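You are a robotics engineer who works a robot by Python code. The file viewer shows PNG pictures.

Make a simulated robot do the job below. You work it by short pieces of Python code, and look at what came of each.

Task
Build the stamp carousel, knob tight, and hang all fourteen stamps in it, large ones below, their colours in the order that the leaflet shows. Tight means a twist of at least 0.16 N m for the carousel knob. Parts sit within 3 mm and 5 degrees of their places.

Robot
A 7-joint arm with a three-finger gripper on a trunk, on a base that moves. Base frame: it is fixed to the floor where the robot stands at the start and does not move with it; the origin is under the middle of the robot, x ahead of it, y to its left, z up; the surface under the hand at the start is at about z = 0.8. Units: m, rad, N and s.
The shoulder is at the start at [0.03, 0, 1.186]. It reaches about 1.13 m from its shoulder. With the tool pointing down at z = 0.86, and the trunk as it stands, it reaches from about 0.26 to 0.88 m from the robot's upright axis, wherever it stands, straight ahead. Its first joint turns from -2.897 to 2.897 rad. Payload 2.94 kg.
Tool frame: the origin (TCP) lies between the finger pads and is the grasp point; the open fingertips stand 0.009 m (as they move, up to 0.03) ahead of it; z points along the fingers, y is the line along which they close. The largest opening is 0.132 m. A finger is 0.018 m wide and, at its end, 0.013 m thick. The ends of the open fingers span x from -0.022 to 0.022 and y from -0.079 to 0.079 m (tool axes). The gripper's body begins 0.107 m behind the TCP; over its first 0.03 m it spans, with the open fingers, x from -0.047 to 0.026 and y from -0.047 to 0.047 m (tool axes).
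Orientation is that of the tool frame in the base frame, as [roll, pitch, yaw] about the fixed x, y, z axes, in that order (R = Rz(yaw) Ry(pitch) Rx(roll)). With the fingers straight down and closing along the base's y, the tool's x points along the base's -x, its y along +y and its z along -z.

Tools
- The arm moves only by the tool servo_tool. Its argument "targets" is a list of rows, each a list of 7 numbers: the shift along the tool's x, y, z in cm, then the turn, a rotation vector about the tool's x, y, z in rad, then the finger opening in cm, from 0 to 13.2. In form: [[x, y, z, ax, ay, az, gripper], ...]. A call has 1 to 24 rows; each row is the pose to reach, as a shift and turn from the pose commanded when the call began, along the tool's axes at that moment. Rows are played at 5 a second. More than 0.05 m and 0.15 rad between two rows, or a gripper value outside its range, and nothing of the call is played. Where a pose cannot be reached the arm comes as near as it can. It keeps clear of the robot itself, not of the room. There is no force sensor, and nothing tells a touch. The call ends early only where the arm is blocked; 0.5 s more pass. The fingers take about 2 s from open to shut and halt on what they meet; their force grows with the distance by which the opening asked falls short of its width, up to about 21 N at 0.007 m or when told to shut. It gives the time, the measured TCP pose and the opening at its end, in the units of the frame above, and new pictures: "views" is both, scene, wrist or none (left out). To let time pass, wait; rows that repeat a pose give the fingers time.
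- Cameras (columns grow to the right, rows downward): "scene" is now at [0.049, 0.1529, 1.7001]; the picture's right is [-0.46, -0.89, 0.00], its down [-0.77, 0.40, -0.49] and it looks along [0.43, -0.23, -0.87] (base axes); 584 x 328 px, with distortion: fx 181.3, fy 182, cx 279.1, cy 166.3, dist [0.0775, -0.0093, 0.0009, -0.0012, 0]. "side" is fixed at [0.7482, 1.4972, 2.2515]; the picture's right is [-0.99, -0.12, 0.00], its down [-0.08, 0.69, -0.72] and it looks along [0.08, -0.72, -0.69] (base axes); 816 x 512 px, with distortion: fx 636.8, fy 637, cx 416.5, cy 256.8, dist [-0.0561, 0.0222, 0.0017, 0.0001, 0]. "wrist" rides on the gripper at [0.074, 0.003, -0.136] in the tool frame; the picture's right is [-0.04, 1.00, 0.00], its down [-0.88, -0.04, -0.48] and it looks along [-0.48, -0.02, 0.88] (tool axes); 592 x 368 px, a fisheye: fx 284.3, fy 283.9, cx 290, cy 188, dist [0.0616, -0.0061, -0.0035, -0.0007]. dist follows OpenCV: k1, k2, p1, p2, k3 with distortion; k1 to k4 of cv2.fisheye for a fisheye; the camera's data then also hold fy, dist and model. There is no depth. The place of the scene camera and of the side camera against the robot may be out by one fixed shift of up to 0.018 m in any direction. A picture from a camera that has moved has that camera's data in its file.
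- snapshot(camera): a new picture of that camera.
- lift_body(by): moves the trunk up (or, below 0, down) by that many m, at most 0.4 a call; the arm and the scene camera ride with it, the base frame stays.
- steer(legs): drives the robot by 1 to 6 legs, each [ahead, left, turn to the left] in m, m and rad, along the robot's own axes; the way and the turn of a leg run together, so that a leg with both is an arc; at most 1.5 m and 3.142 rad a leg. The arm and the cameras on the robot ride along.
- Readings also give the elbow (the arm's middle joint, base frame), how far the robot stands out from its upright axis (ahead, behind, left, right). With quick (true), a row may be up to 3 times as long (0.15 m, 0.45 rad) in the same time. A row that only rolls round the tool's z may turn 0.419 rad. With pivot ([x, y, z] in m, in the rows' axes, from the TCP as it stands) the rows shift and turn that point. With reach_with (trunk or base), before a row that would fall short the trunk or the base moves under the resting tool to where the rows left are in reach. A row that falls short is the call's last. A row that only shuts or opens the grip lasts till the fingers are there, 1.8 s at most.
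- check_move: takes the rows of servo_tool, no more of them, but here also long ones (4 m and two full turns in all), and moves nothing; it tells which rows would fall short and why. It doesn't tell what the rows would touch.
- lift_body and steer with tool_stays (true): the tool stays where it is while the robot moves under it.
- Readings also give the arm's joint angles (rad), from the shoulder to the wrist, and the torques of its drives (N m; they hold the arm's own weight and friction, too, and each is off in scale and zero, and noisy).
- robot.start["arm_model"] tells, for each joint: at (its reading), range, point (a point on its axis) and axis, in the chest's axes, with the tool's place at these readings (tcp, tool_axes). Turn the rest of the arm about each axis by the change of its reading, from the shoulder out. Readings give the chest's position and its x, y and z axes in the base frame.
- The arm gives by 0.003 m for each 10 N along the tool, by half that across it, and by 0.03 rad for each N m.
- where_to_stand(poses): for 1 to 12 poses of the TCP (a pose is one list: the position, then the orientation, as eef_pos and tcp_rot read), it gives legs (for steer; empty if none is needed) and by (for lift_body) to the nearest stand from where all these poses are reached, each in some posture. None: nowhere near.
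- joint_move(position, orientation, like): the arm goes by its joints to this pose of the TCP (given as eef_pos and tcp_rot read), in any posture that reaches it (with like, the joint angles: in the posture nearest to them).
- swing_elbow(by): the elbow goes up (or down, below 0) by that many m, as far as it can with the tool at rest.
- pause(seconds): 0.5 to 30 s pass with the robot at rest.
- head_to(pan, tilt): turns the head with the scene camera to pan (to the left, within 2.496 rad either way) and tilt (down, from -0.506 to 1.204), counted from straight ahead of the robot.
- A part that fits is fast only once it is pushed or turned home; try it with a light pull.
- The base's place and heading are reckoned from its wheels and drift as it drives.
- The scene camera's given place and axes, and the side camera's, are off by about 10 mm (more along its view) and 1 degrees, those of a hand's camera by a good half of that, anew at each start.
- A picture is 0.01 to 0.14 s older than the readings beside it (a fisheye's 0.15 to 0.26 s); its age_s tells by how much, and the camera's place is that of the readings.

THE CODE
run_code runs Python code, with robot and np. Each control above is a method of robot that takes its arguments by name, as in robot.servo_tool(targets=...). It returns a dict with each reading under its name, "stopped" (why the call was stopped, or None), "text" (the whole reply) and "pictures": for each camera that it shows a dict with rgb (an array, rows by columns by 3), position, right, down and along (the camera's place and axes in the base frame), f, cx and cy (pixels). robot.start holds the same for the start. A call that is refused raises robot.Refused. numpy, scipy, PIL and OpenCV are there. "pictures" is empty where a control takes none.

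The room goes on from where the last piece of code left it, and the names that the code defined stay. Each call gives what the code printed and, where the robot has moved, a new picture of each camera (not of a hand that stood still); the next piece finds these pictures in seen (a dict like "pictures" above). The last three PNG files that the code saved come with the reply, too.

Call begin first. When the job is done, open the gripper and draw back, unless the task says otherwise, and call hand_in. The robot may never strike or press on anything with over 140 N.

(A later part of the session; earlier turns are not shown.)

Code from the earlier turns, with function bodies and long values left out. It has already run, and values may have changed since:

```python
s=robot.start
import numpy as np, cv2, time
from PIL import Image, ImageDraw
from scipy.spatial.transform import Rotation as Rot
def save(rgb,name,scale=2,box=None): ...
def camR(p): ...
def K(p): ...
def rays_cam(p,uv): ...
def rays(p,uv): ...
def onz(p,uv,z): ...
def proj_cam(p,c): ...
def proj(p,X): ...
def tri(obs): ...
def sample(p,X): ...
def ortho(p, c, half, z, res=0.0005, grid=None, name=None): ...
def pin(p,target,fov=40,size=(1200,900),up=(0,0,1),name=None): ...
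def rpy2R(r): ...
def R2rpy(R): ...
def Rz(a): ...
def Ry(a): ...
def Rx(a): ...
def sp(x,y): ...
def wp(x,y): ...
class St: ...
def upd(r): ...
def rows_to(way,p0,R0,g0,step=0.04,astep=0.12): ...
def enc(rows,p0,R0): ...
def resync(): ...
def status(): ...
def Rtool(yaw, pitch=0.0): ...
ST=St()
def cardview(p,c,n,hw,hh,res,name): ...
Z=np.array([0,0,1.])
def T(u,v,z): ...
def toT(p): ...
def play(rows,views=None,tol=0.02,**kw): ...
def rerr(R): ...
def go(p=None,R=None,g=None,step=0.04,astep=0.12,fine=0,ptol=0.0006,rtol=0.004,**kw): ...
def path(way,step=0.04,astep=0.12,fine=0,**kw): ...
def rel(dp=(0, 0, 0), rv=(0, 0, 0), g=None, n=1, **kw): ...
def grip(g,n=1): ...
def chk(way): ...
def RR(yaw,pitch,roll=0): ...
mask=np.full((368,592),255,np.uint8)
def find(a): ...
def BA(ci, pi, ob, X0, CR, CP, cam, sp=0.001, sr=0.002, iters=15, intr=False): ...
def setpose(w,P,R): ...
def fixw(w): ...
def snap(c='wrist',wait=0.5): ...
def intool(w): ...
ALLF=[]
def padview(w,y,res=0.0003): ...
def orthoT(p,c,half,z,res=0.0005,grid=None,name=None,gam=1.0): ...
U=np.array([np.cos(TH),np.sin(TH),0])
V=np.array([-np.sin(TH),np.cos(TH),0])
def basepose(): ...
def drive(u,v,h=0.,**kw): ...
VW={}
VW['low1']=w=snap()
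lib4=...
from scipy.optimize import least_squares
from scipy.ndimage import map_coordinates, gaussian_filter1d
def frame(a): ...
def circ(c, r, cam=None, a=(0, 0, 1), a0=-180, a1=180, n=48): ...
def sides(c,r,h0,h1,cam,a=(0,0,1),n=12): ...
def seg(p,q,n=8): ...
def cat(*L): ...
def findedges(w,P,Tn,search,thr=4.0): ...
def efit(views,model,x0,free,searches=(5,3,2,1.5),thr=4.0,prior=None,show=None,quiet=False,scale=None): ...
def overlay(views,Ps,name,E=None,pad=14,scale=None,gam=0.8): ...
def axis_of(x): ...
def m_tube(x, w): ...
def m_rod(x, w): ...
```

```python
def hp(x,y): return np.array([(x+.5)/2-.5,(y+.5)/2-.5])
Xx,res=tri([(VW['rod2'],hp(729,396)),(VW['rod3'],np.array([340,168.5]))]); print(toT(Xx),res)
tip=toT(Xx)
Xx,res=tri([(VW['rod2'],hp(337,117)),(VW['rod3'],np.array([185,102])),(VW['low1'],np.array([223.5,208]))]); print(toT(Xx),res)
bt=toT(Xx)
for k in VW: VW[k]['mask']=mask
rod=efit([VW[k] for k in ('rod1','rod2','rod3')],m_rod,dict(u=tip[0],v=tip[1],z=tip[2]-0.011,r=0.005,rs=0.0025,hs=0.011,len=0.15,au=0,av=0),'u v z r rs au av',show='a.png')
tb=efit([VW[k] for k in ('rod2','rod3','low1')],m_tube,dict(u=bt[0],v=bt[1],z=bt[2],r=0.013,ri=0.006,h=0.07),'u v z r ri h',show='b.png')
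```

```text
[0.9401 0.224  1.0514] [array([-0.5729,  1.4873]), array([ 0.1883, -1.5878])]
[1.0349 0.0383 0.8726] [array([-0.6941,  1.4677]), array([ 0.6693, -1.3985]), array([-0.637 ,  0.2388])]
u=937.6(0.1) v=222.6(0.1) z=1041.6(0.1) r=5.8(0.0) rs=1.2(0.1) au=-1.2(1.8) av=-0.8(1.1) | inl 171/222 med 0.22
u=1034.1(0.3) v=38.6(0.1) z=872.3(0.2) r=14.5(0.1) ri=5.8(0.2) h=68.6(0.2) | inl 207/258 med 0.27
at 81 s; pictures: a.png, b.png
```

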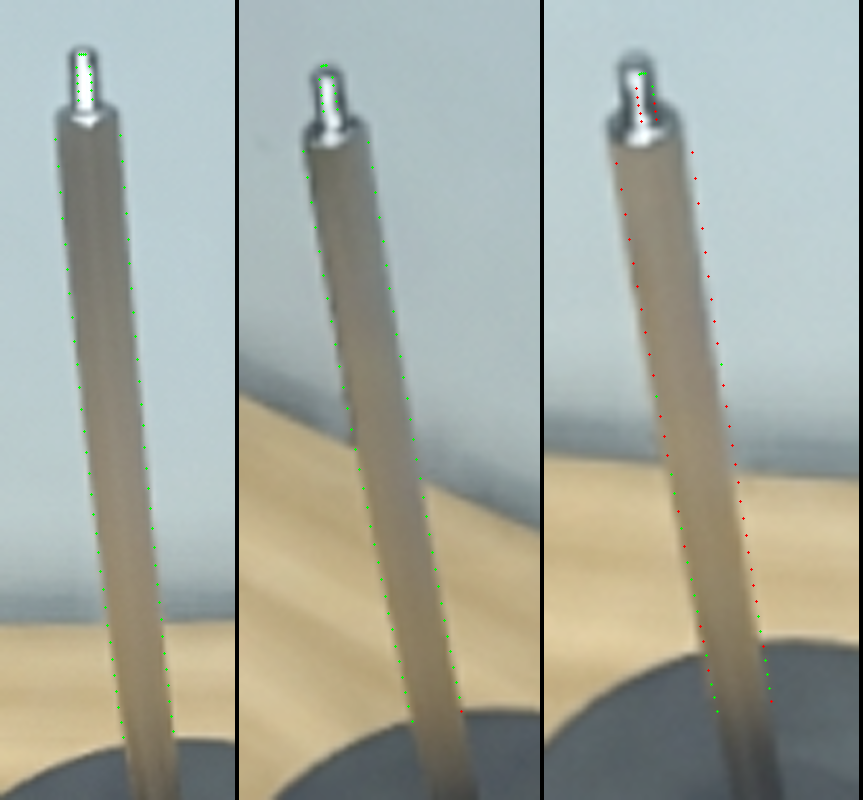

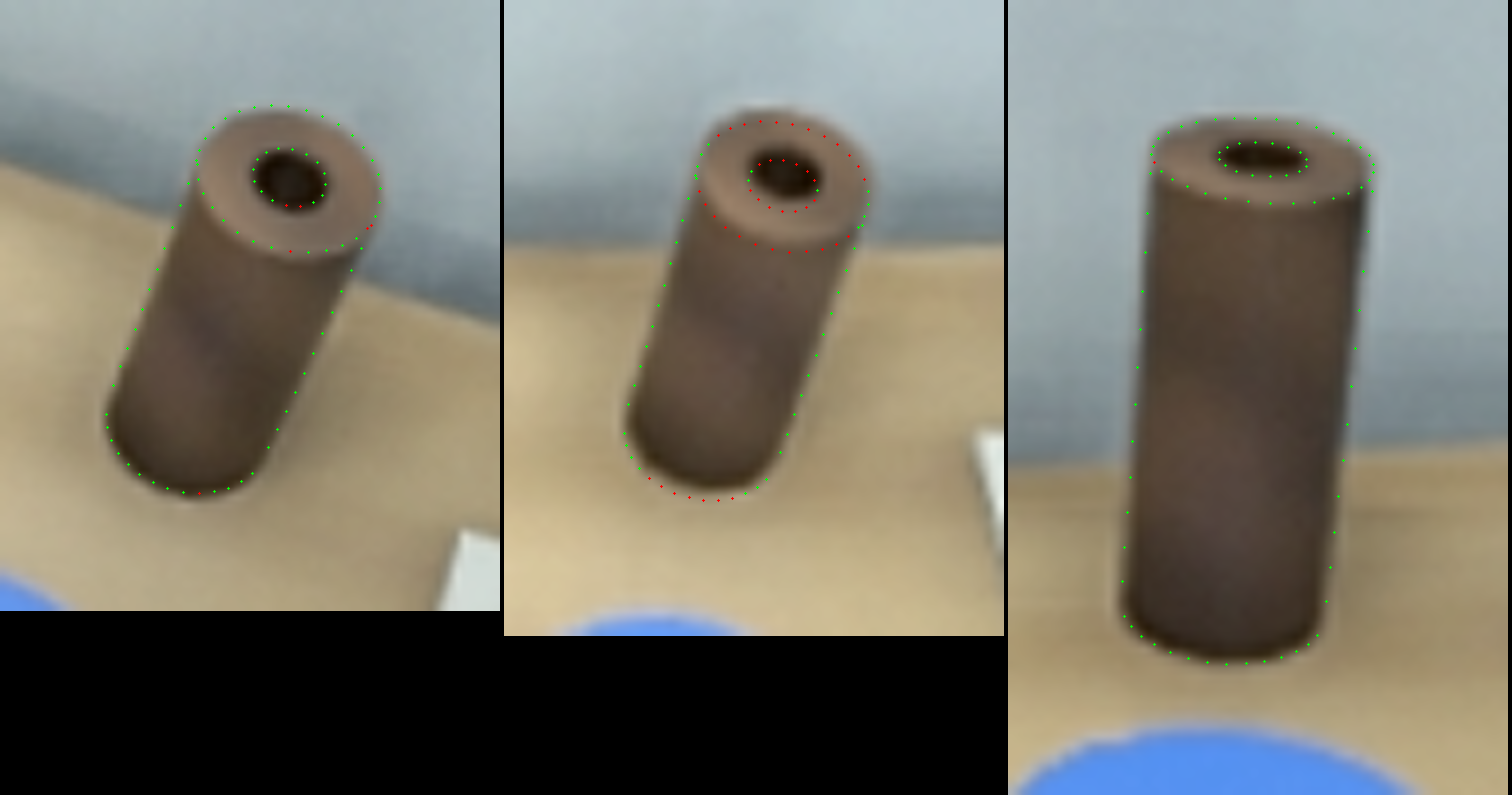

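```python
def jmove(p,R,like=None):
    a=dict(position=[float(x) for x in p],orientation=[float(x) for x in R2rpy(R)])
    if like is not None: a['like']=[float(x) for x in like]
    r=upd(robot.joint_move(**a)); resync(); return r
jmove(T(0.72,0.14,1.22),RR(0,0.1),[0,0,0.4,1.6,0,0.95,0]); status()
r=upd(robot.lift_body(by=-0.10,tool_stays=True)); resync(); status()
AM=s['arm_model']
def fk(q,chestp=None,chestA=None):
    R=np.eye(3); t=np.zeros(3); pts=[]
    for i in range(7):
        p=np.array(AM['point'][i]); a=np.array(AM['axis'][i]); a/=np.linalg.norm(a); pts.append(R@p+t)
        Ri=Rot.from_rotvec(a*(q[i]-AM['at'][i])).as_matrix(); t=t+R@(p-Ri@p); R=R@Ri
    P=R@np.array(AM['tcp'])+t; Rt=R@np.array(AM['tool_axes']).T
    if chestp is None: chestp=np.array(ST.r['chest position']); chestA=np.array(ST.r['chest axes']).T
    return chestp+chestA@P,chestA@Rt,np.array([chestp+chestA@p for p in pts])
print(ST.r['chest axes'])
P_,R_,pts=fk(ST.r['joint angles']); print(P_,ST.p,Rot.from_matrix(R_@ST.R.T).as_rotvec())
P_,R_,pts=fk(ST.r['joint angles'],np.array(ST.r['chest position']),np.array(ST.r['chest axes'])); print(P_,ST.p,Rot.from_matrix(R_@ST.R.T).as_rotvec())
```

```text
t 85.4 p [ 0.7285 -0.0872  1.2204] err mm [0. 0. 0.] rot err [0. 0. 0.] w 0.1316 
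 q [0.073, 0.251, -0.215, 1.902, 0.007, 1.101, -0.061] tq [2.37, -21.0, -17.78, -14.88, 0.28, -0.29, 0.04] 
 base [0.2009, 0.1122, -0.298] trunk [-0.235, 0.305] elbow [0.3245, 0.0663, 1.6006]
t 87.6 p [ 0.7288 -0.088   1.2214] err mm [0. 0. 0.] rot err [0. 0. 0.] w 0.1316 
 q [0.073, 0.258, -0.295, 1.735, 0.005, 1.34, -0.061] tq [1.99, -19.89, -17.16, -15.5, 0.06, -0.35, -0.08] 
 base [0.2009, 0.1122, -0.298] trunk [-0.125, 0.415] elbow [0.3111, 0.0704, 1.5039]
[[0.9553, -0.2955, -0.0039], [0.2955, 0.9553, -0.0007], [0.0039, -0.0005, 1.0]]
[ 0.7243 -0.0869  1.2252] [ 0.7288 -0.088   1.2214] [-0.0001 -0.0046  0.0009]
[0.7457 0.2421 1.2295] [ 0.7288 -0.088   1.2214] [ 0.0014 -0.0124  0.6009]
at 88 s; pictures: scene, wrist, side
```

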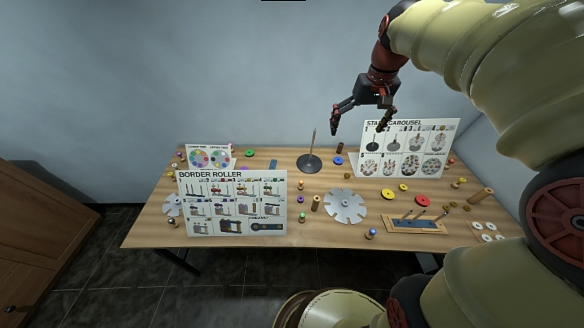

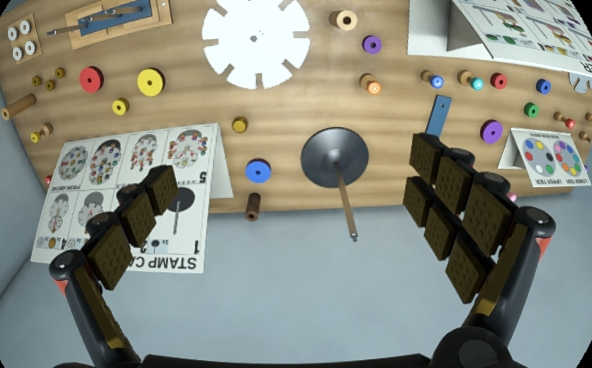

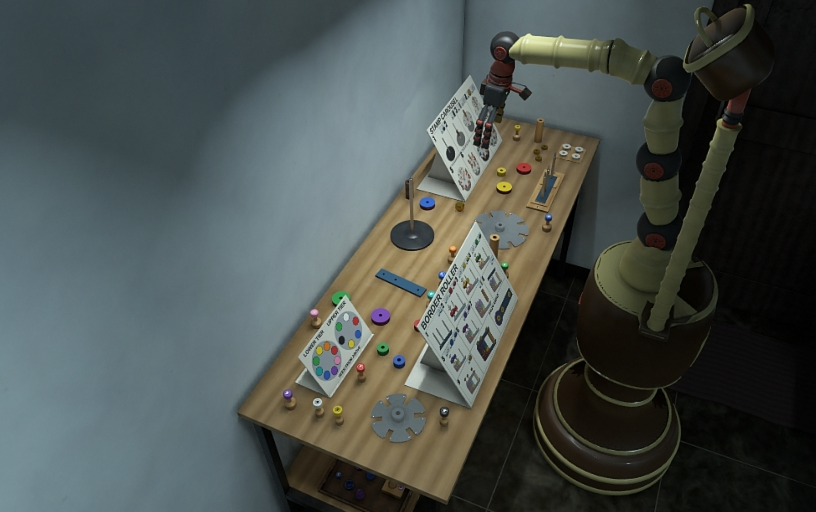

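```python
RB=RR(-0.5,0.5)
def tool_at(pt,R,zt,xt=0.): return np.array(pt)-R@np.array([xt,0,zt])
gB=T(1.0341,0.0386,0.852)
pre=tool_at(gB,RB,0.013+0.09)
print(toT(pre))
chk([(T(0.80,0.11,1.10),RR(-0.3,0.3)),(T(0.90,0.09,1.02),RB),(pre,RB),(tool_at(gB,RB,0.013),RB)])
go(T(0.80,0.11,1.10),RR(-0.3,0.3),g=0.06); VW['b0']=snap(); status()
go(T(0.90,0.10,1.02),RB); VW['b1']=snap(); status()
save(VW['b1']['rgb'],'a.png',2)
def m_base(x,w):
    cam=w['position']; c=T(x['u'],x['v'],x['zb'])
    return cat(circ(c,x['rb'],cam,Z,100,260,30),circ(T(x['u'],x['v'],x['z0']),x['rb'],cam,Z,-70,70,30))
bs=efit([VW[k] for k in ('low1','rod2','rod3')],m_base,dict(u=0.9376,v=0.2226,zb=0.807,z0=0.802,rb=0.075),'u v zb z0 rb',show='b.png')
```

```text
[0.9908 0.0623 0.9424]
every row is in reach
t 89.7 p [ 0.7969 -0.1409  1.1   ] err mm [1.8274 0.3783 0.    ] rot err [-0.0013 -0.0028  0.0001] w 0.0604 
 q [0.082, 0.319, -0.182, 1.852, -0.087, 0.855, 0.279] tq [1.63, -22.29, -19.46, -15.66, -0.08, -0.71, 0.01] 
 base [0.2009, 0.1122, -0.298] trunk [-0.125, 0.415] elbow [0.3589, 0.0526, 1.4893]
t 91.5 p [ 0.8817 -0.1829  1.0187] err mm [-5.455  -1.3621 -1.3   ] rot err [0.0016 0.0071 0.0007] w 0.0604 
 q [0.033, 0.485, -0.106, 1.773, -0.414, 0.578, 0.78] tq [2.05, -28.31, -22.67, -14.17, -0.53, -0.94, 0.04] 
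 base [0.2009, 0.1122, -0.298] trunk [-0.125, 0.415] elbow [0.4405, 0.0294, 1.4523]
u=940.5(0.2) v=224.1(0.1) zb=808.4(0.3) z0=801.3(0.3) rb=74.3(0.1) | inl 101/180 med 0.12
at 91 s; pictures: scene, wrist, side, a.png, b.png
```

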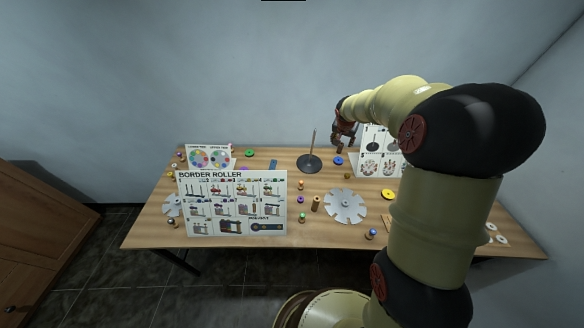

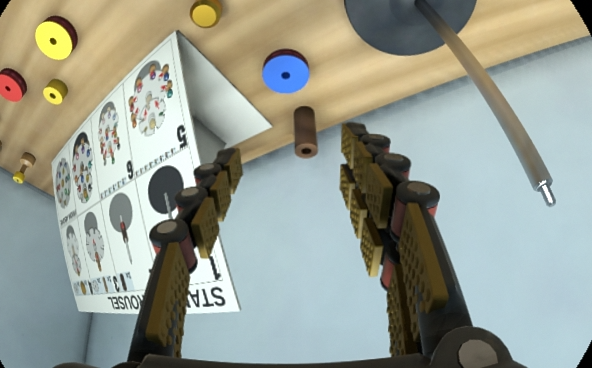

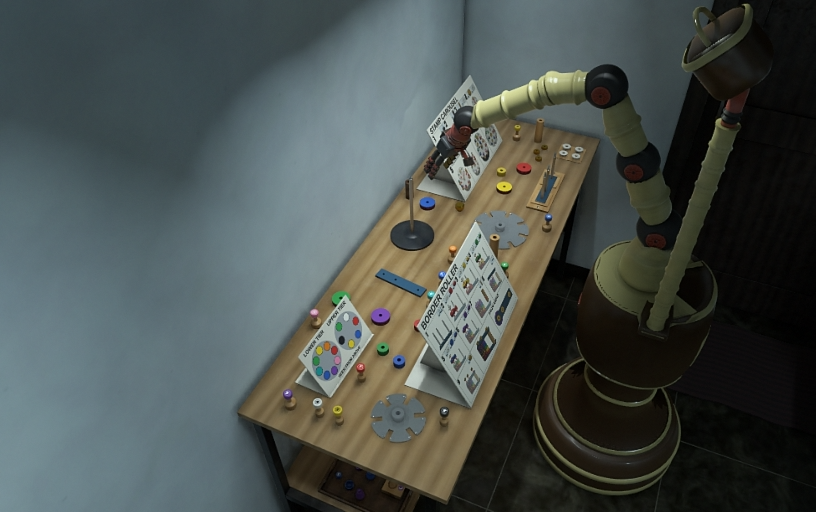

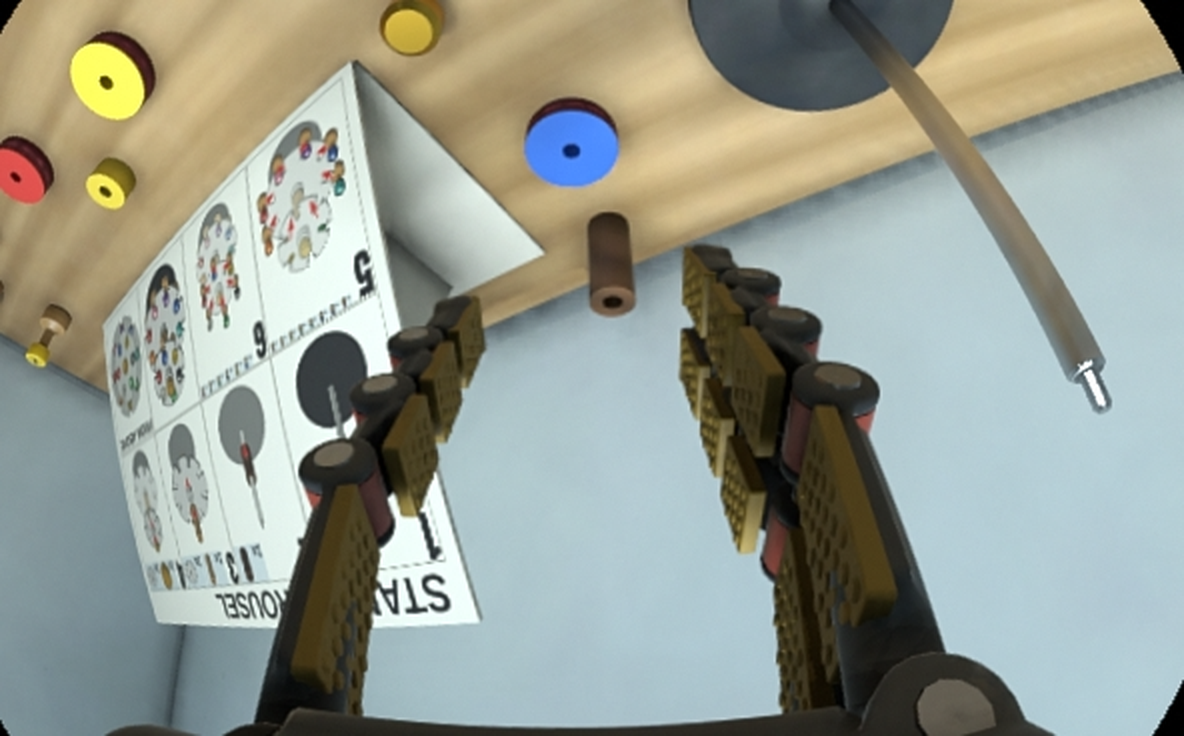

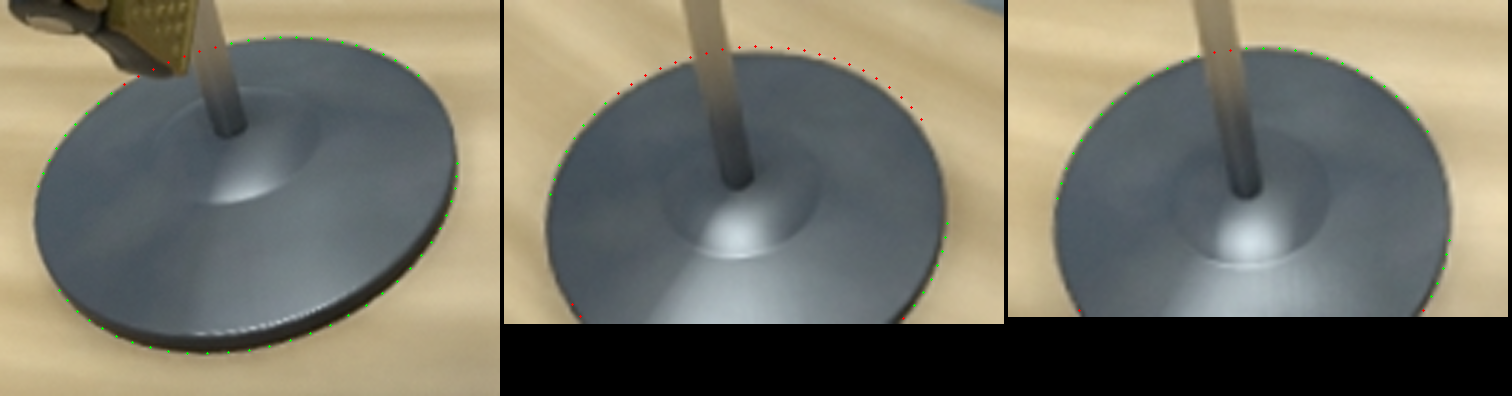

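```python
def mkmask(g):
    # rough mask of the fingers for an opening g
    m=np.full((368,592),255,np.uint8); w=intool(ALLF[0])
    tip=np.interp(g,[0,0.04,0.06,0.09,0.132],[0.029,0.029,0.027,0.022,0.008])
    def box(xs,ys,zs):
        P=np.array([(x,y,z) for x in xs for (y,z) in zip(ys,zs)]); uv=proj(w,P)
        cv2.fillConvexPoly(m,cv2.convexHull(uv.round().astype(np.int32)),0)
    h=g/2
    for sg,xs in ((-1,(-0.0095,0.0095)),(1,(-0.0225,0.0225))):
        box(xs,[sg*h,sg*(h+0.013),sg*(h+0.002),sg*(h+0.022)],[tip,tip,tip-0.045,tip-0.045])
        box(xs,[sg*(h+0.002),sg*(h+0.022),sg*(h+0.003),sg*(h+0.026)],[tip-0.045,tip-0.045,tip-0.10,tip-0.10])
        box(xs,[sg*(h+0.003),sg*(h+0.026),sg*0.022,sg*0.05],[tip-0.10,tip-0.10,-0.115,-0.115])
    m[350:]=0
    return cv2.erode(m,np.ones((3,3),np.uint8))
_snap=snap
def snap(c='wrist',wait=0.5):
    p=_snap(c,wait)
    if c=='wrist': p['mask']=mkmask(ST.w)
    return p
go(pre,RB); VW['b2']=snap(); status()
go(tool_at(gB,RB,0.013+0.05),RB,fine=1); VW['b3']=snap(); status()
for k in ('b0','b1'): VW[k]['mask']=mkmask(0.06)
for k in ('b0','b1','b2','b3'): efit([VW[k]],m_tube,dict(tb,z=0.8715,h=0.07),'u v')
tb=efit([VW[k] for k in ('b1','b2','b3','low1')],m_tube,dict(tb),'u v z r ri h',show='b.png')
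w=VW['b3']; save(w['rgb']*(0.6+0.4*(w['mask'][...,None]>0)),'a.png',2)
```

```text
t 94.0 p [ 0.9651 -0.2442  0.9394] err mm [ 3.1749  1.1407 -2.991 ] rot err [ 0.0018 -0.0063  0.0011] w 0.0604 
 q [0.08, 0.757, -0.091, 1.491, -0.391, 0.546, 0.724] tq [1.79, -33.88, -24.86, -14.79, -0.38, -1.02, 0.01] 
 base [0.2009, 0.1122, -0.298] trunk [-0.125, 0.415] elbow [0.5279, -0.0112, 1.3746]
t 97.1 p [ 0.9738 -0.2591  0.9076] err mm [-1.3128  0.1634  0.3123] rot err [ 0.0006 -0.005   0.0001] w 0.0604 
 q [0.094, 0.808, -0.073, 1.454, -0.4, 0.515, 0.726] tq [2.08, -34.54, -26.21, -14.65, -0.3, -0.98, 0.07] 
 base [0.2009, 0.1122, -0.298] trunk [-0.125, 0.415] elbow [0.5438, -0.0255, 1.3542]
u=1033.8(0.2) v=38.3(0.1) | inl 83/86 med 0.12
u=1037.0(0.1) v=37.4(0.1) | inl 86/86 med 0.11
u=1038.6(0.1) v=37.2(0.1) | inl 82/86 med 0.19
u=1035.8(0.1) v=37.4(0.1) | inl 81/86 med 0.28
u=1037.7(0.2) v=37.4(0.1) z=870.9(0.2) r=14.6(0.1) ri=5.9(0.1) h=69.6(0.2) | inl 233/344 med 0.33
at 97 s; pictures: scene, wrist, side, b.png, a.png
```

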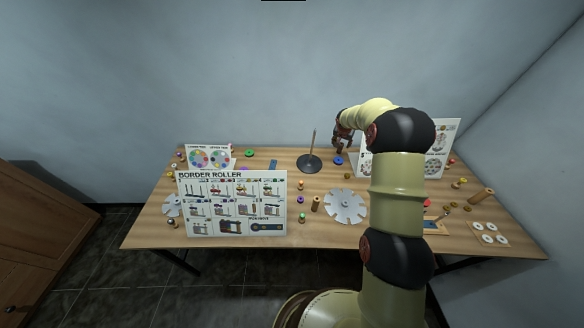

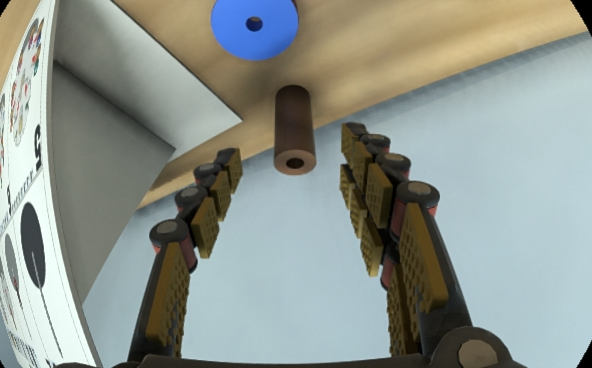

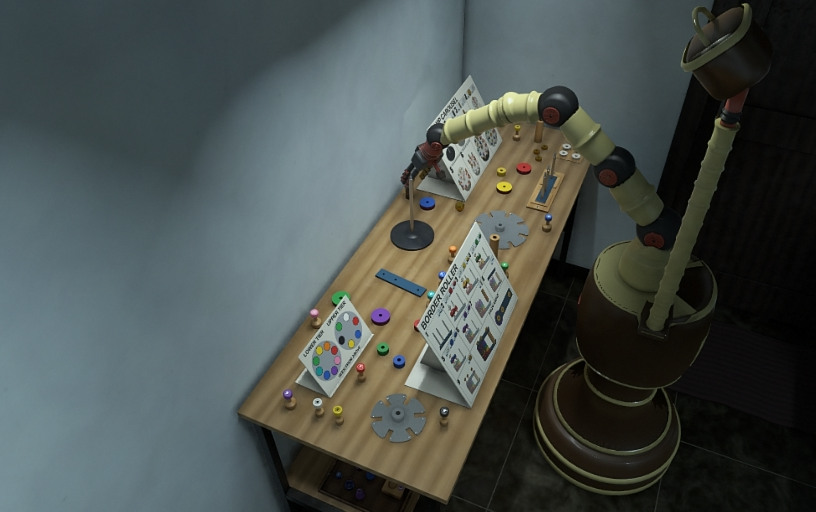

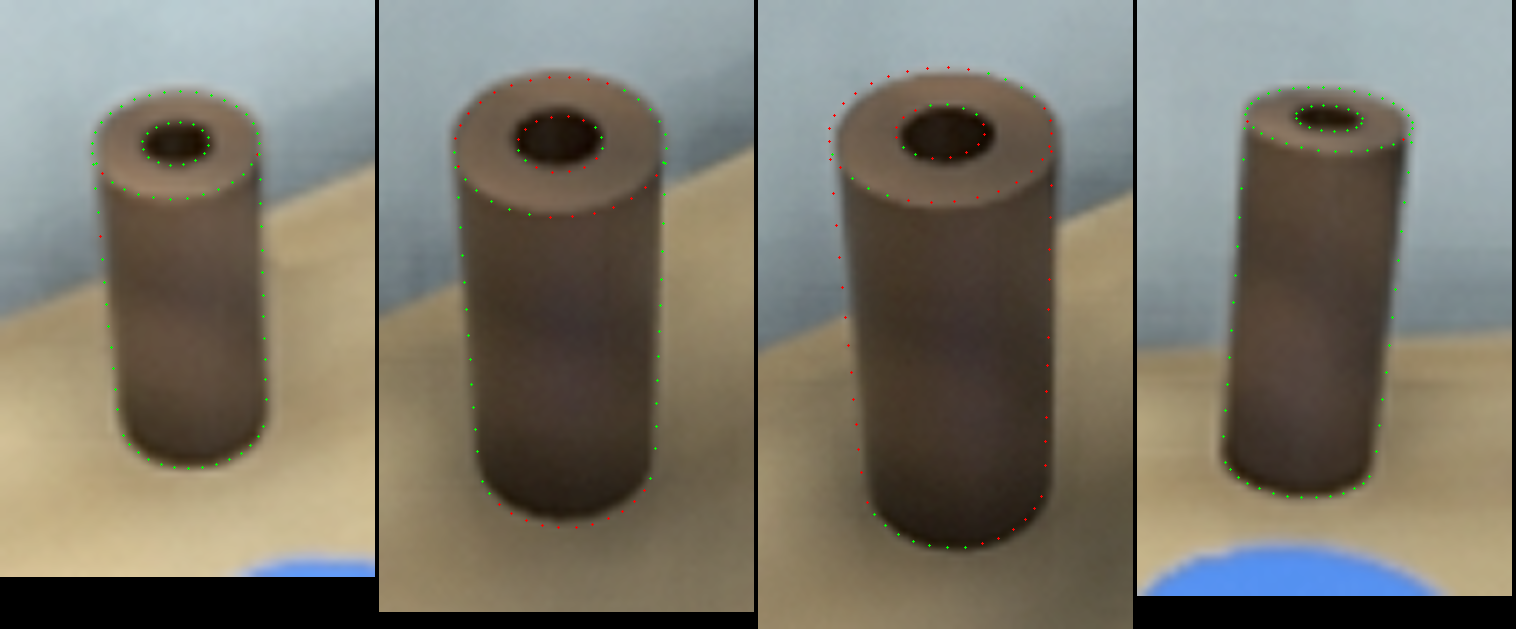

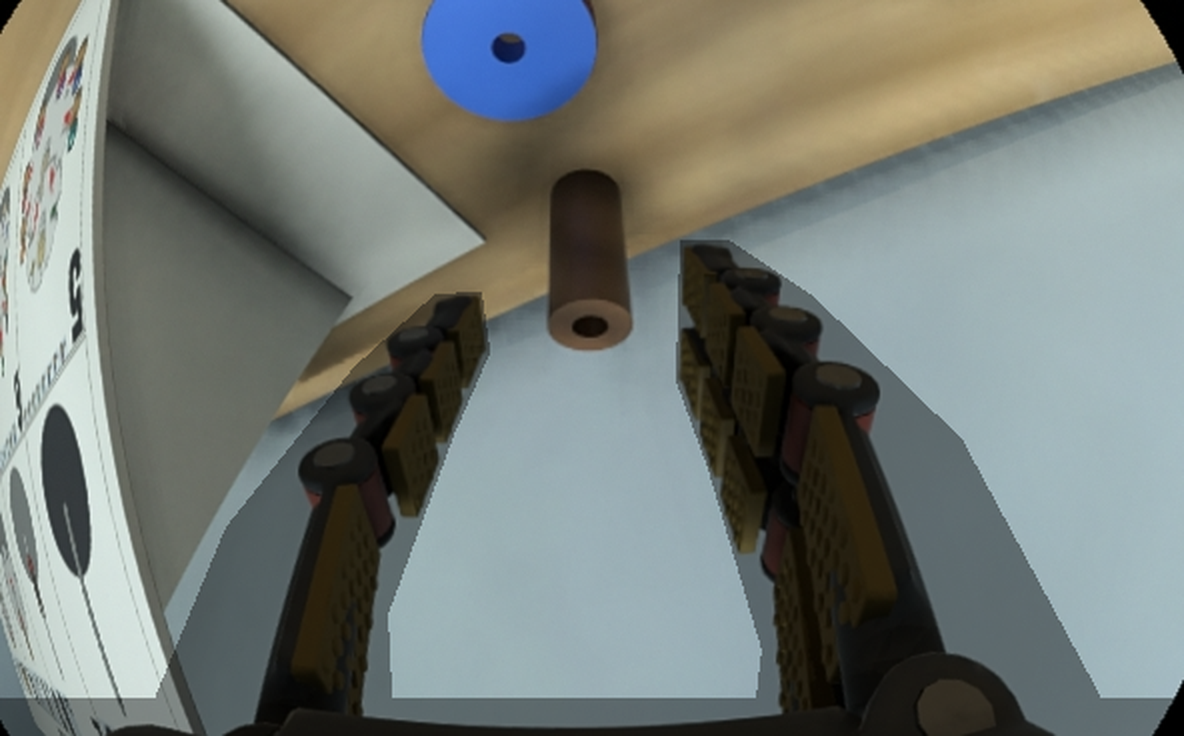

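```python
gB=T(1.037,0.0374,0.852)
go(tool_at(gB,RB,0.013),RB,step=0.015,fine=1); w=VW['b4']=snap(); status()
x=efit([w],m_tube,dict(tb,z=0.8712,h=0.07,r=0.0143),'u v z r',show='a.png')
def in_tool(w,P): return w['cR'].T@(np.array(P)-w['cp'])
print('grip point in tool',in_tool(w,T(x['u'],x['v'],x['z']-0.0195))*1e3,'axis',w['cR'].T@Z)
```

```text
t 99.4 p [ 0.9944 -0.2795  0.8623] err mm [ 0.4119 -0.7998 -1.1086] rot err [ 0.0037  0.0004 -0.0009] w 0.0604 
 q [0.106, 0.918, -0.065, 1.347, -0.394, 0.506, 0.714] tq [2.15, -36.6, -26.55, -14.59, -0.34, -0.94, 0.03] 
 base [0.2009, 0.1122, -0.298] trunk [-0.125, 0.415] elbow [0.571, -0.0423, 1.3137]
u=1039.3(0.2) v=38.4(0.1) z=870.2(0.2) r=14.9(0.1) | inl 79/86 med 0.16
grip point in tool [-0.9554 -0.1839 14.1812] axis [-0.4774  0.0016 -0.8787]
at 99 s; pictures: scene, wrist, side, a.png
```

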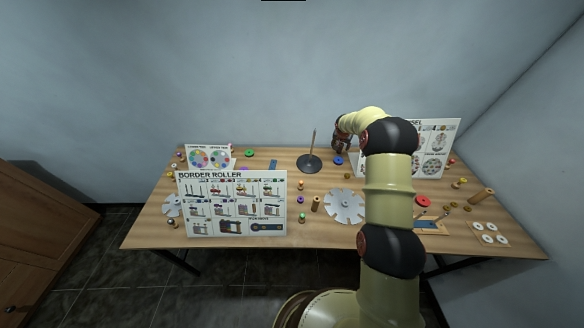

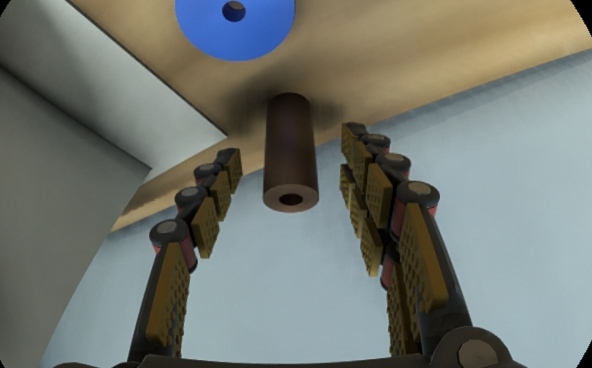

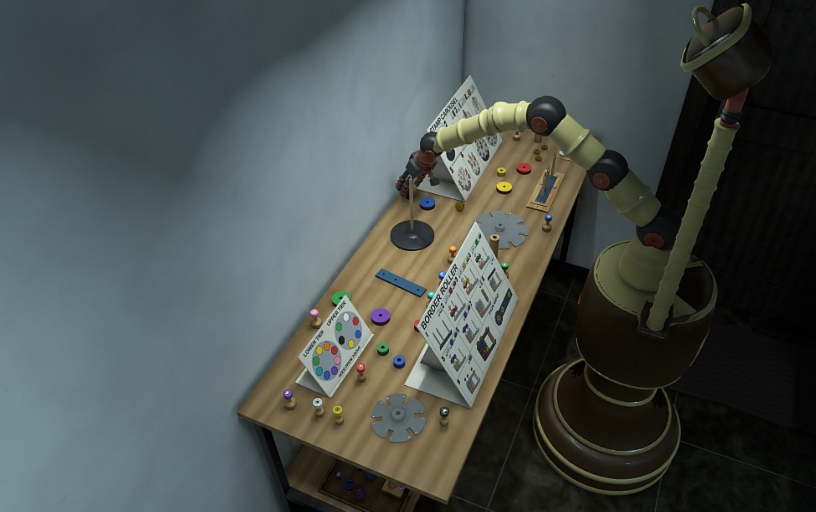

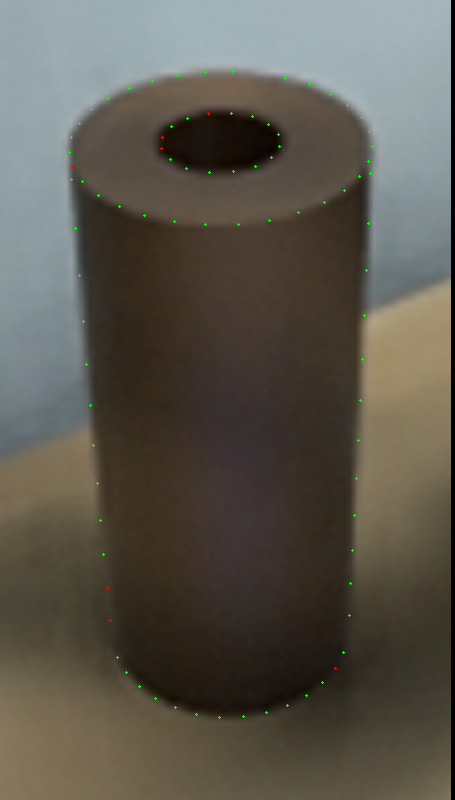

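```python
print(grip(0.036)); print(grip(0.0)); w=VW['b5']=snap()
def m_held(x,w):
    # tube in the tool frame: x,y,z centre of the top; ax, ay: lean of its axis from x['a0']
    a=Rot.from_rotvec([x['ax'],x['ay'],0]).as_matrix()@x['a0']; c=np.array([x['x'],x['y'],x['z']]); cam=w['position']
    L=[circ(c,x['r'],cam,a,n=40),sides(c,x['r'],-x['h']+0.002,-0.003,cam,a,20),circ(c-a*x['h'],x['r'],cam,a,-75,75,20),circ(c,x['ri'],cam,a,n=24)]
    return cat(*L)
c_=in_tool(VW['b4'],T(x['u'],x['v'],x['z']))
H0=dict(x=c_[0],y=c_[1],z=c_[2],ax=0,ay=0,a0=VW['b4']['cR'].T@Z,r=0.015,ri=0.0062,h=0.07)
print(c_)
efit([intool(VW['b4'])],m_held,H0,'x y z ax ay ri')
efit([intool(w)],m_held,H0,'x y z ax ay ri')
rel(Z*0.02,n=2); rel(RB@np.array([0,0,-0.06]),n=2); w=VW['b6']=snap(); status()
Hh=efit([intool(w)],m_held,H0,'x y z ax ay ri',show='a.png')
```

```text
0.0365
0.028
[-0.0103 -0.0002 -0.003 ]
x=-10.6(0.1) y=-0.1(0.0) z=-2.4(0.2) ax=1.6(1.3) ay=1.7(2.0) ri=6.3(0.1) | inl 115/124 med 0.10
x=-10.0(0.2) y=0.1(0.1) z=-2.5(0.3) ax=1.3(1.7) ay=3.2(2.3) ri=6.2(0.1) | inl 75/124 med 0.10
t 104.0 p [ 0.9722 -0.2614  0.9328] err mm [-2.0065 -3.5838 -3.2635] rot err [-0.     -0.0044 -0.0014] w 0.028 
 q [0.096, 0.784, -0.07, 1.429, -0.368, 0.56, 0.688] tq [2.09, -34.79, -25.81, -15.41, -0.27, -0.95, -0.12] 
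 base [0.2009, 0.1122, -0.298] trunk [-0.125, 0.415] elbow [0.5339, -0.0253, 1.3634]
x=-10.0(0.2) y=0.1(0.1) z=-2.4(0.3) ax=1.7(1.6) ay=3.3(2.4) ri=6.2(0.1) | inl 84/124 med 0.10
at 104 s; pictures: scene, wrist, side, a.png
```

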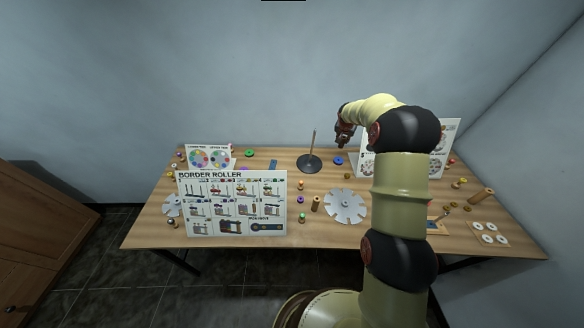

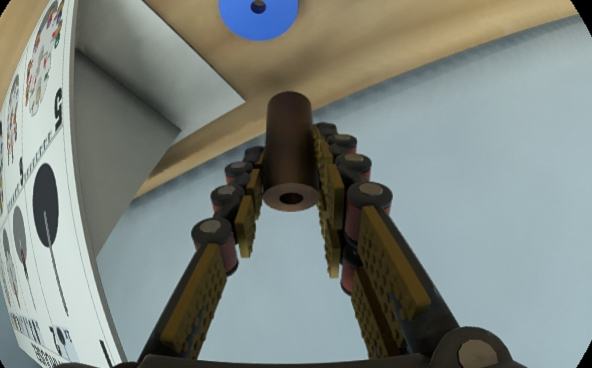

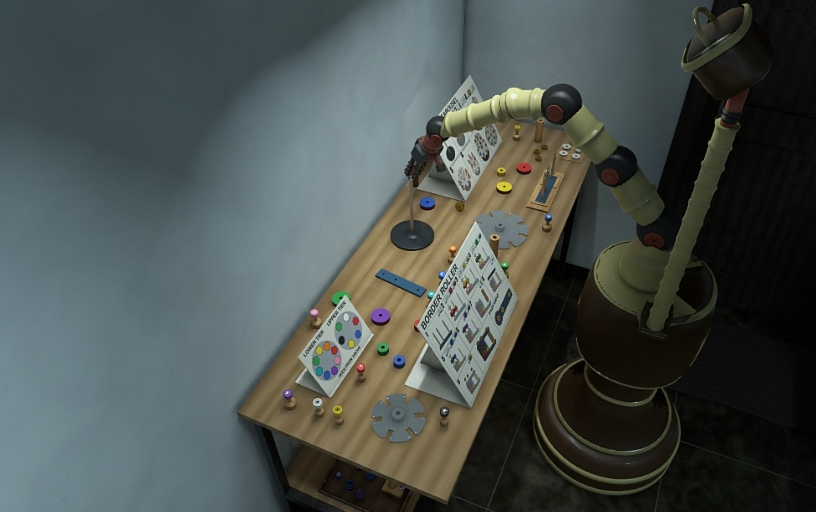

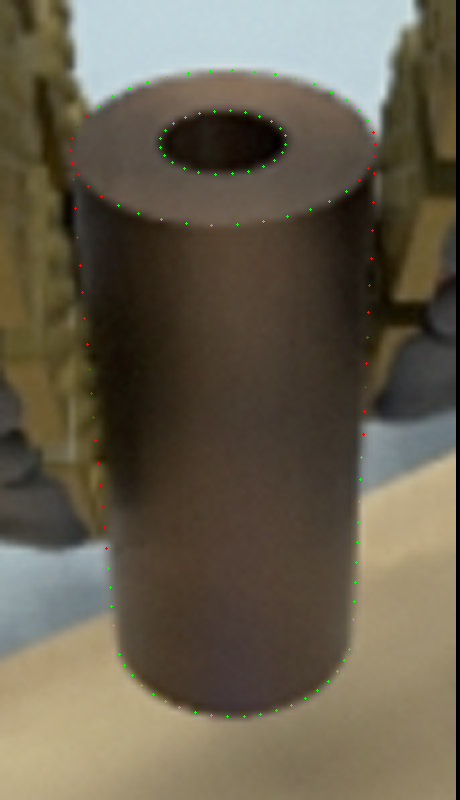

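```python
def held_geo(H):
    a=Rot.from_rotvec([H['ax'],H['ay'],0]).as_matrix()@H['a0']; c=np.array([H['x'],H['y'],H['z']]); return c-a*H['h'],a
def upright(R,a):
    b=R@a; ax=np.cross(b,Z); return Rot.from_rotvec(ax/np.linalg.norm(ax)*np.arcsin(np.linalg.norm(ax))).as_matrix()@R
hb,ha=held_geo(Hh); print(hb,ha)
RI=upright(RR(0,0.5),ha)
rodT=T(0.939,0.2232,1.0416)
def pose_for(P,R,pt=None): return np.array(P)-R@(hb if pt is None else pt)
path([(T(0.90,0.10,1.02),RB),(T(0.87,0.13,1.16),RR(-0.2,0.5)),(pose_for(rodT+Z*0.05,RI),RI)])
RV=[snap()]; status()
go(pose_for(rodT+Z*0.04+U*0.01,RI),RI); RV.append(snap())
R2=Rz(0.5)@RI; go(pose_for(rodT+Z*0.045,R2),R2); RV.append(snap()); status()
R2=Rz(-0.6)@RI; go(pose_for(rodT+Z*0.045,R2),R2); RV.append(snap()); status()
go(pose_for(rodT+Z*0.035,RI),RI); RV.append(snap()); status()
overlay(RV,[m_rod(dict(rod,len=0.05),w)[0] for w in RV],'a.png')
```

```text
[ 0.0236 -0.0001  0.059 ] [-0.4803  0.0031 -0.8771]
t 107.3 p [ 0.9547 -0.0691  1.1607] err mm [-0.177   4.9276  6.0372] rot err [ 0.0004  0.001  -0.0014] w 0.028 
 q [-0.077, 0.438, -0.126, 1.513, -0.058, 0.813, 0.122] tq [2.04, -28.05, -22.9, -16.23, -0.02, -1.24, -0.02] 
 base [0.2009, 0.1122, -0.298] trunk [-0.125, 0.415] elbow [0.4242, 0.0589, 1.4627]
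t 111.8 p [ 0.9549 -0.0789  1.1493] err mm [ 0.2206 -1.1116 -0.3628] rot err [0.     0.     0.0038] w 0.028 
 q [0.035, 0.471, -0.11, 1.468, 0.318, 0.892, -0.67] tq [1.93, -29.42, -23.12, -15.98, 0.64, -1.07, -0.01] 
 base [0.2009, 0.1122, -0.298] trunk [-0.125, 0.415] elbow [0.433, 0.0335, 1.4525]
t 114.6 p [ 0.9578 -0.0654  1.1498] err mm [0.3738 4.9211 0.1372] rot err [0.0008 0.0039 0.0032] w 0.028 
 q [-0.19, 0.508, -0.098, 1.391, -0.415, 1.009, 0.965] tq [1.85, -30.16, -24.55, -16.33, -0.88, -0.79, -0.1] 
 base [0.2009, 0.1122, -0.298] trunk [-0.125, 0.415] elbow [0.4629, 0.0782, 1.4452]
t 116.4 p [ 0.9543 -0.0767  1.1398] err mm [-0.577  -2.6724  0.1372] rot err [-0.0054  0.0007 -0.0043] w 0.028 
 q [-0.066, 0.417, -0.061, 1.517, -0.058, 0.766, 0.115] tq [2.3, -27.72, -23.26, -16.35, -0.07, -1.2, 0.06] 
 base [0.2009, 0.1122, -0.298] trunk [-0.125, 0.415] elbow [0.4282, 0.0588, 1.4595]
at 116 s; pictures: scene, wrist, side, a.png
```

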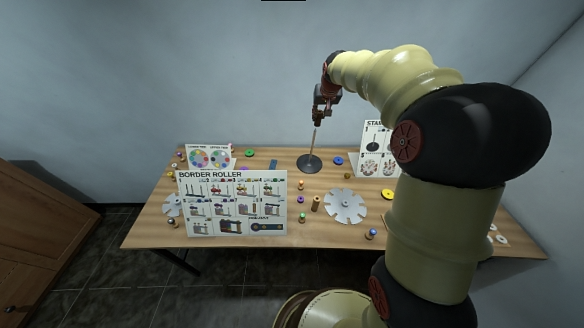

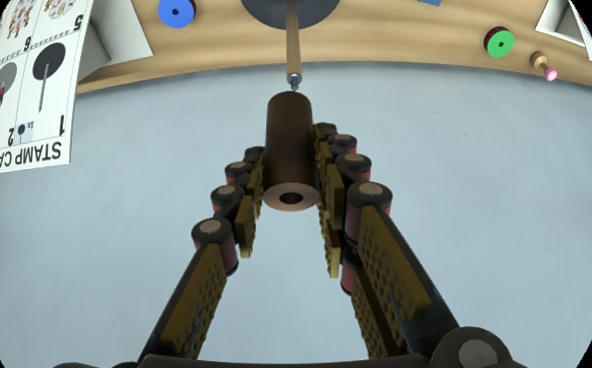

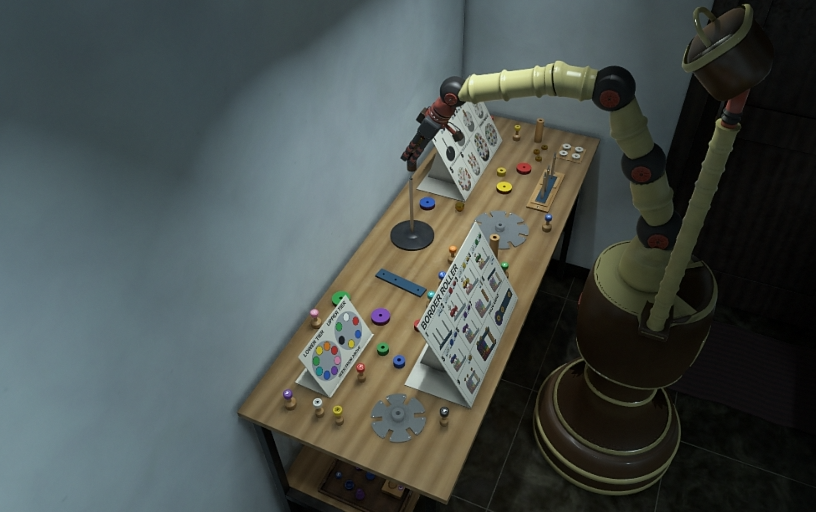

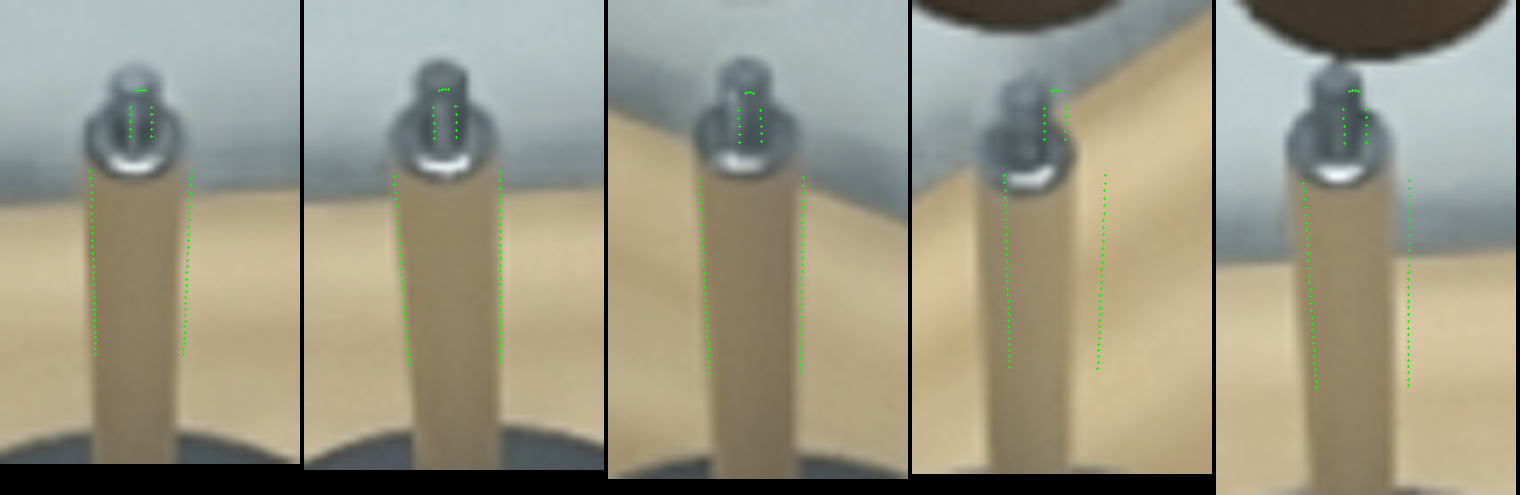

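```python
def m_rod(x,w):
    cam=w['position']; a=axis_of(x); c=T(x['u'],x['v'],x['z'])
    L=[sides(c,x['r'],-x['len'],-0.002,cam,a,24)]
    if x.get('top',1): L+=[circ(c,x['r'],cam,a,-70,70,10),circ(c+a*x['hs'],x['rs'],cam,a,120,240,6)]
    return cat(*L)
r0=dict(u=0.939,v=0.2232,z=1.041,r=0.0059,rs=0.0028,hs=0.012,len=0.12,au=0,av=0)
rod=efit(RV+[VW['b1'],VW['rod2'],VW['rod3']],m_rod,r0,'u v z r hs',show='a.png')
for w in RV:
    x=efit([w],m_rod,rod,'u v',quiet=True); P=w['cp']+w['cR']@hb
    print('rod',x['u']*1e3,x['v']*1e3,'tube-rod',(toT(P)-[x['u'],x['v'],x['z']])*1e3,'cam-tcp',(w['cp']-w['tp'])*1e3)
```

```text
u=940.6(0.1) v=224.3(0.0) z=1042.2(0.1) r=5.9(0.0) hs=9.2(0.2) | inl 323/512 med 0.38
rod 940.2168931649984 223.17481117693868 tube-rod [-3.2712  3.6589 55.2014] cam-tcp [-0.5268 -0.7589 -0.2392]
rod 940.4007854982842 222.67821831107506 tube-rod [ 9.5264 -3.9614 36.2875] cam-tcp [ 0.1042 -1.3292 -0.3579]
rod 940.6766240750055 224.60318914449044 tube-rod [-1.4927 -1.5895 45.133 ] cam-tcp [0.0047 1.0366 1.0961]
rod 940.6743221577547 224.5644321409461 tube-rod [-2.4915  2.7162 44.5161] cam-tcp [ 0.3219 -0.914  -0.009 ]
rod 940.4295913579393 224.24354032937399 tube-rod [-1.3309 -4.0252 33.9377] cam-tcp [-0.1941  0.1165 -0.6214]
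at 116 s; pictures: a.png
```

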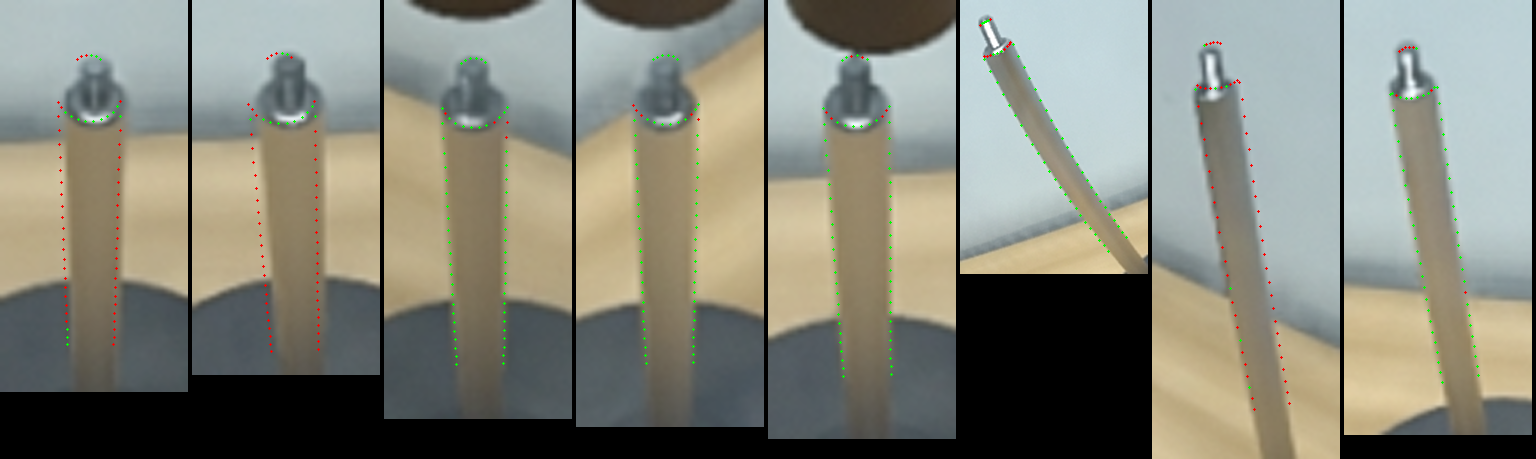

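```python
def off_rod(top=1,show=None):
    w=snap(); x=efit([w],m_rod,dict(rod,top=top),'u v',quiet=True,prior=dict(u=0.002 if top else 0.00005),show=show); P=w['cp']+w['cR']@hb
    d=toT(P)-[x['u'],x['v'],x['z']]; d2=toT(w['tp']+w['tR']@hb)-[rod['u'],rod['v'],rod['z']]
    print('rod %.1f %.1f'%(x['u']*1e3,x['v']*1e3),'tube-rod',np.round(d*1e3,1),'by tcp',np.round(d2*1e3,1),'lean',np.round(toT(w['cR']@ha)[:2]*1e3),'tq',ST.r['joint torques'][:4],'inl',x['_n'])
    return d,w
rel(T(0.00133,0.00403,0)); d,w=off_rod()
rel(T(-d[0],-d[1],0)); d,w=off_rod()
rel(T(-d[0]*.5,-d[1],-0.016),n=2); d,w=off_rod(0)
rel(T(0,-d[1],-0.013),n=2); d,w=off_rod(0,'a.png')
sd=snap('side',0); u0=proj(sd,rodT); save(sd['rgb'],'b.png',10,(u0[0]-30,u0[1]-40,u0[0]+30,u0[1]+30))
```

```text
rod 940.1 225.5 tube-rod [-0.3 -0.5 34.4] by tcp [ 0.4 -0.9 35.7] lean [-1.  4.] tq [1.31, -28.17, -23.28, -17.09] inl 61
rod 940.7 223.6 tube-rod [ 0.5  1.  34. ] by tcp [ 1.6  0.8 34.4] lean [1. 5.] tq [2.29, -28.23, -23.68, -16.01] inl 62
rod 940.6 224.7 tube-rod [-0.1  0.9 17.1] by tcp [-0.8  1.1 17.7] lean [-3.  4.] tq [2.03, -28.41, -23.26, -15.79] inl 48
rod 940.6 224.5 tube-rod [ 0.4 -0.9  4.2] by tcp [ 0.9 -1.3  4.6] lean [-0.  6.] tq [1.96, -27.96, -24.04, -16.02] inl 43
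at 121 s; pictures: scene, wrist, side, a.png, b.png
```

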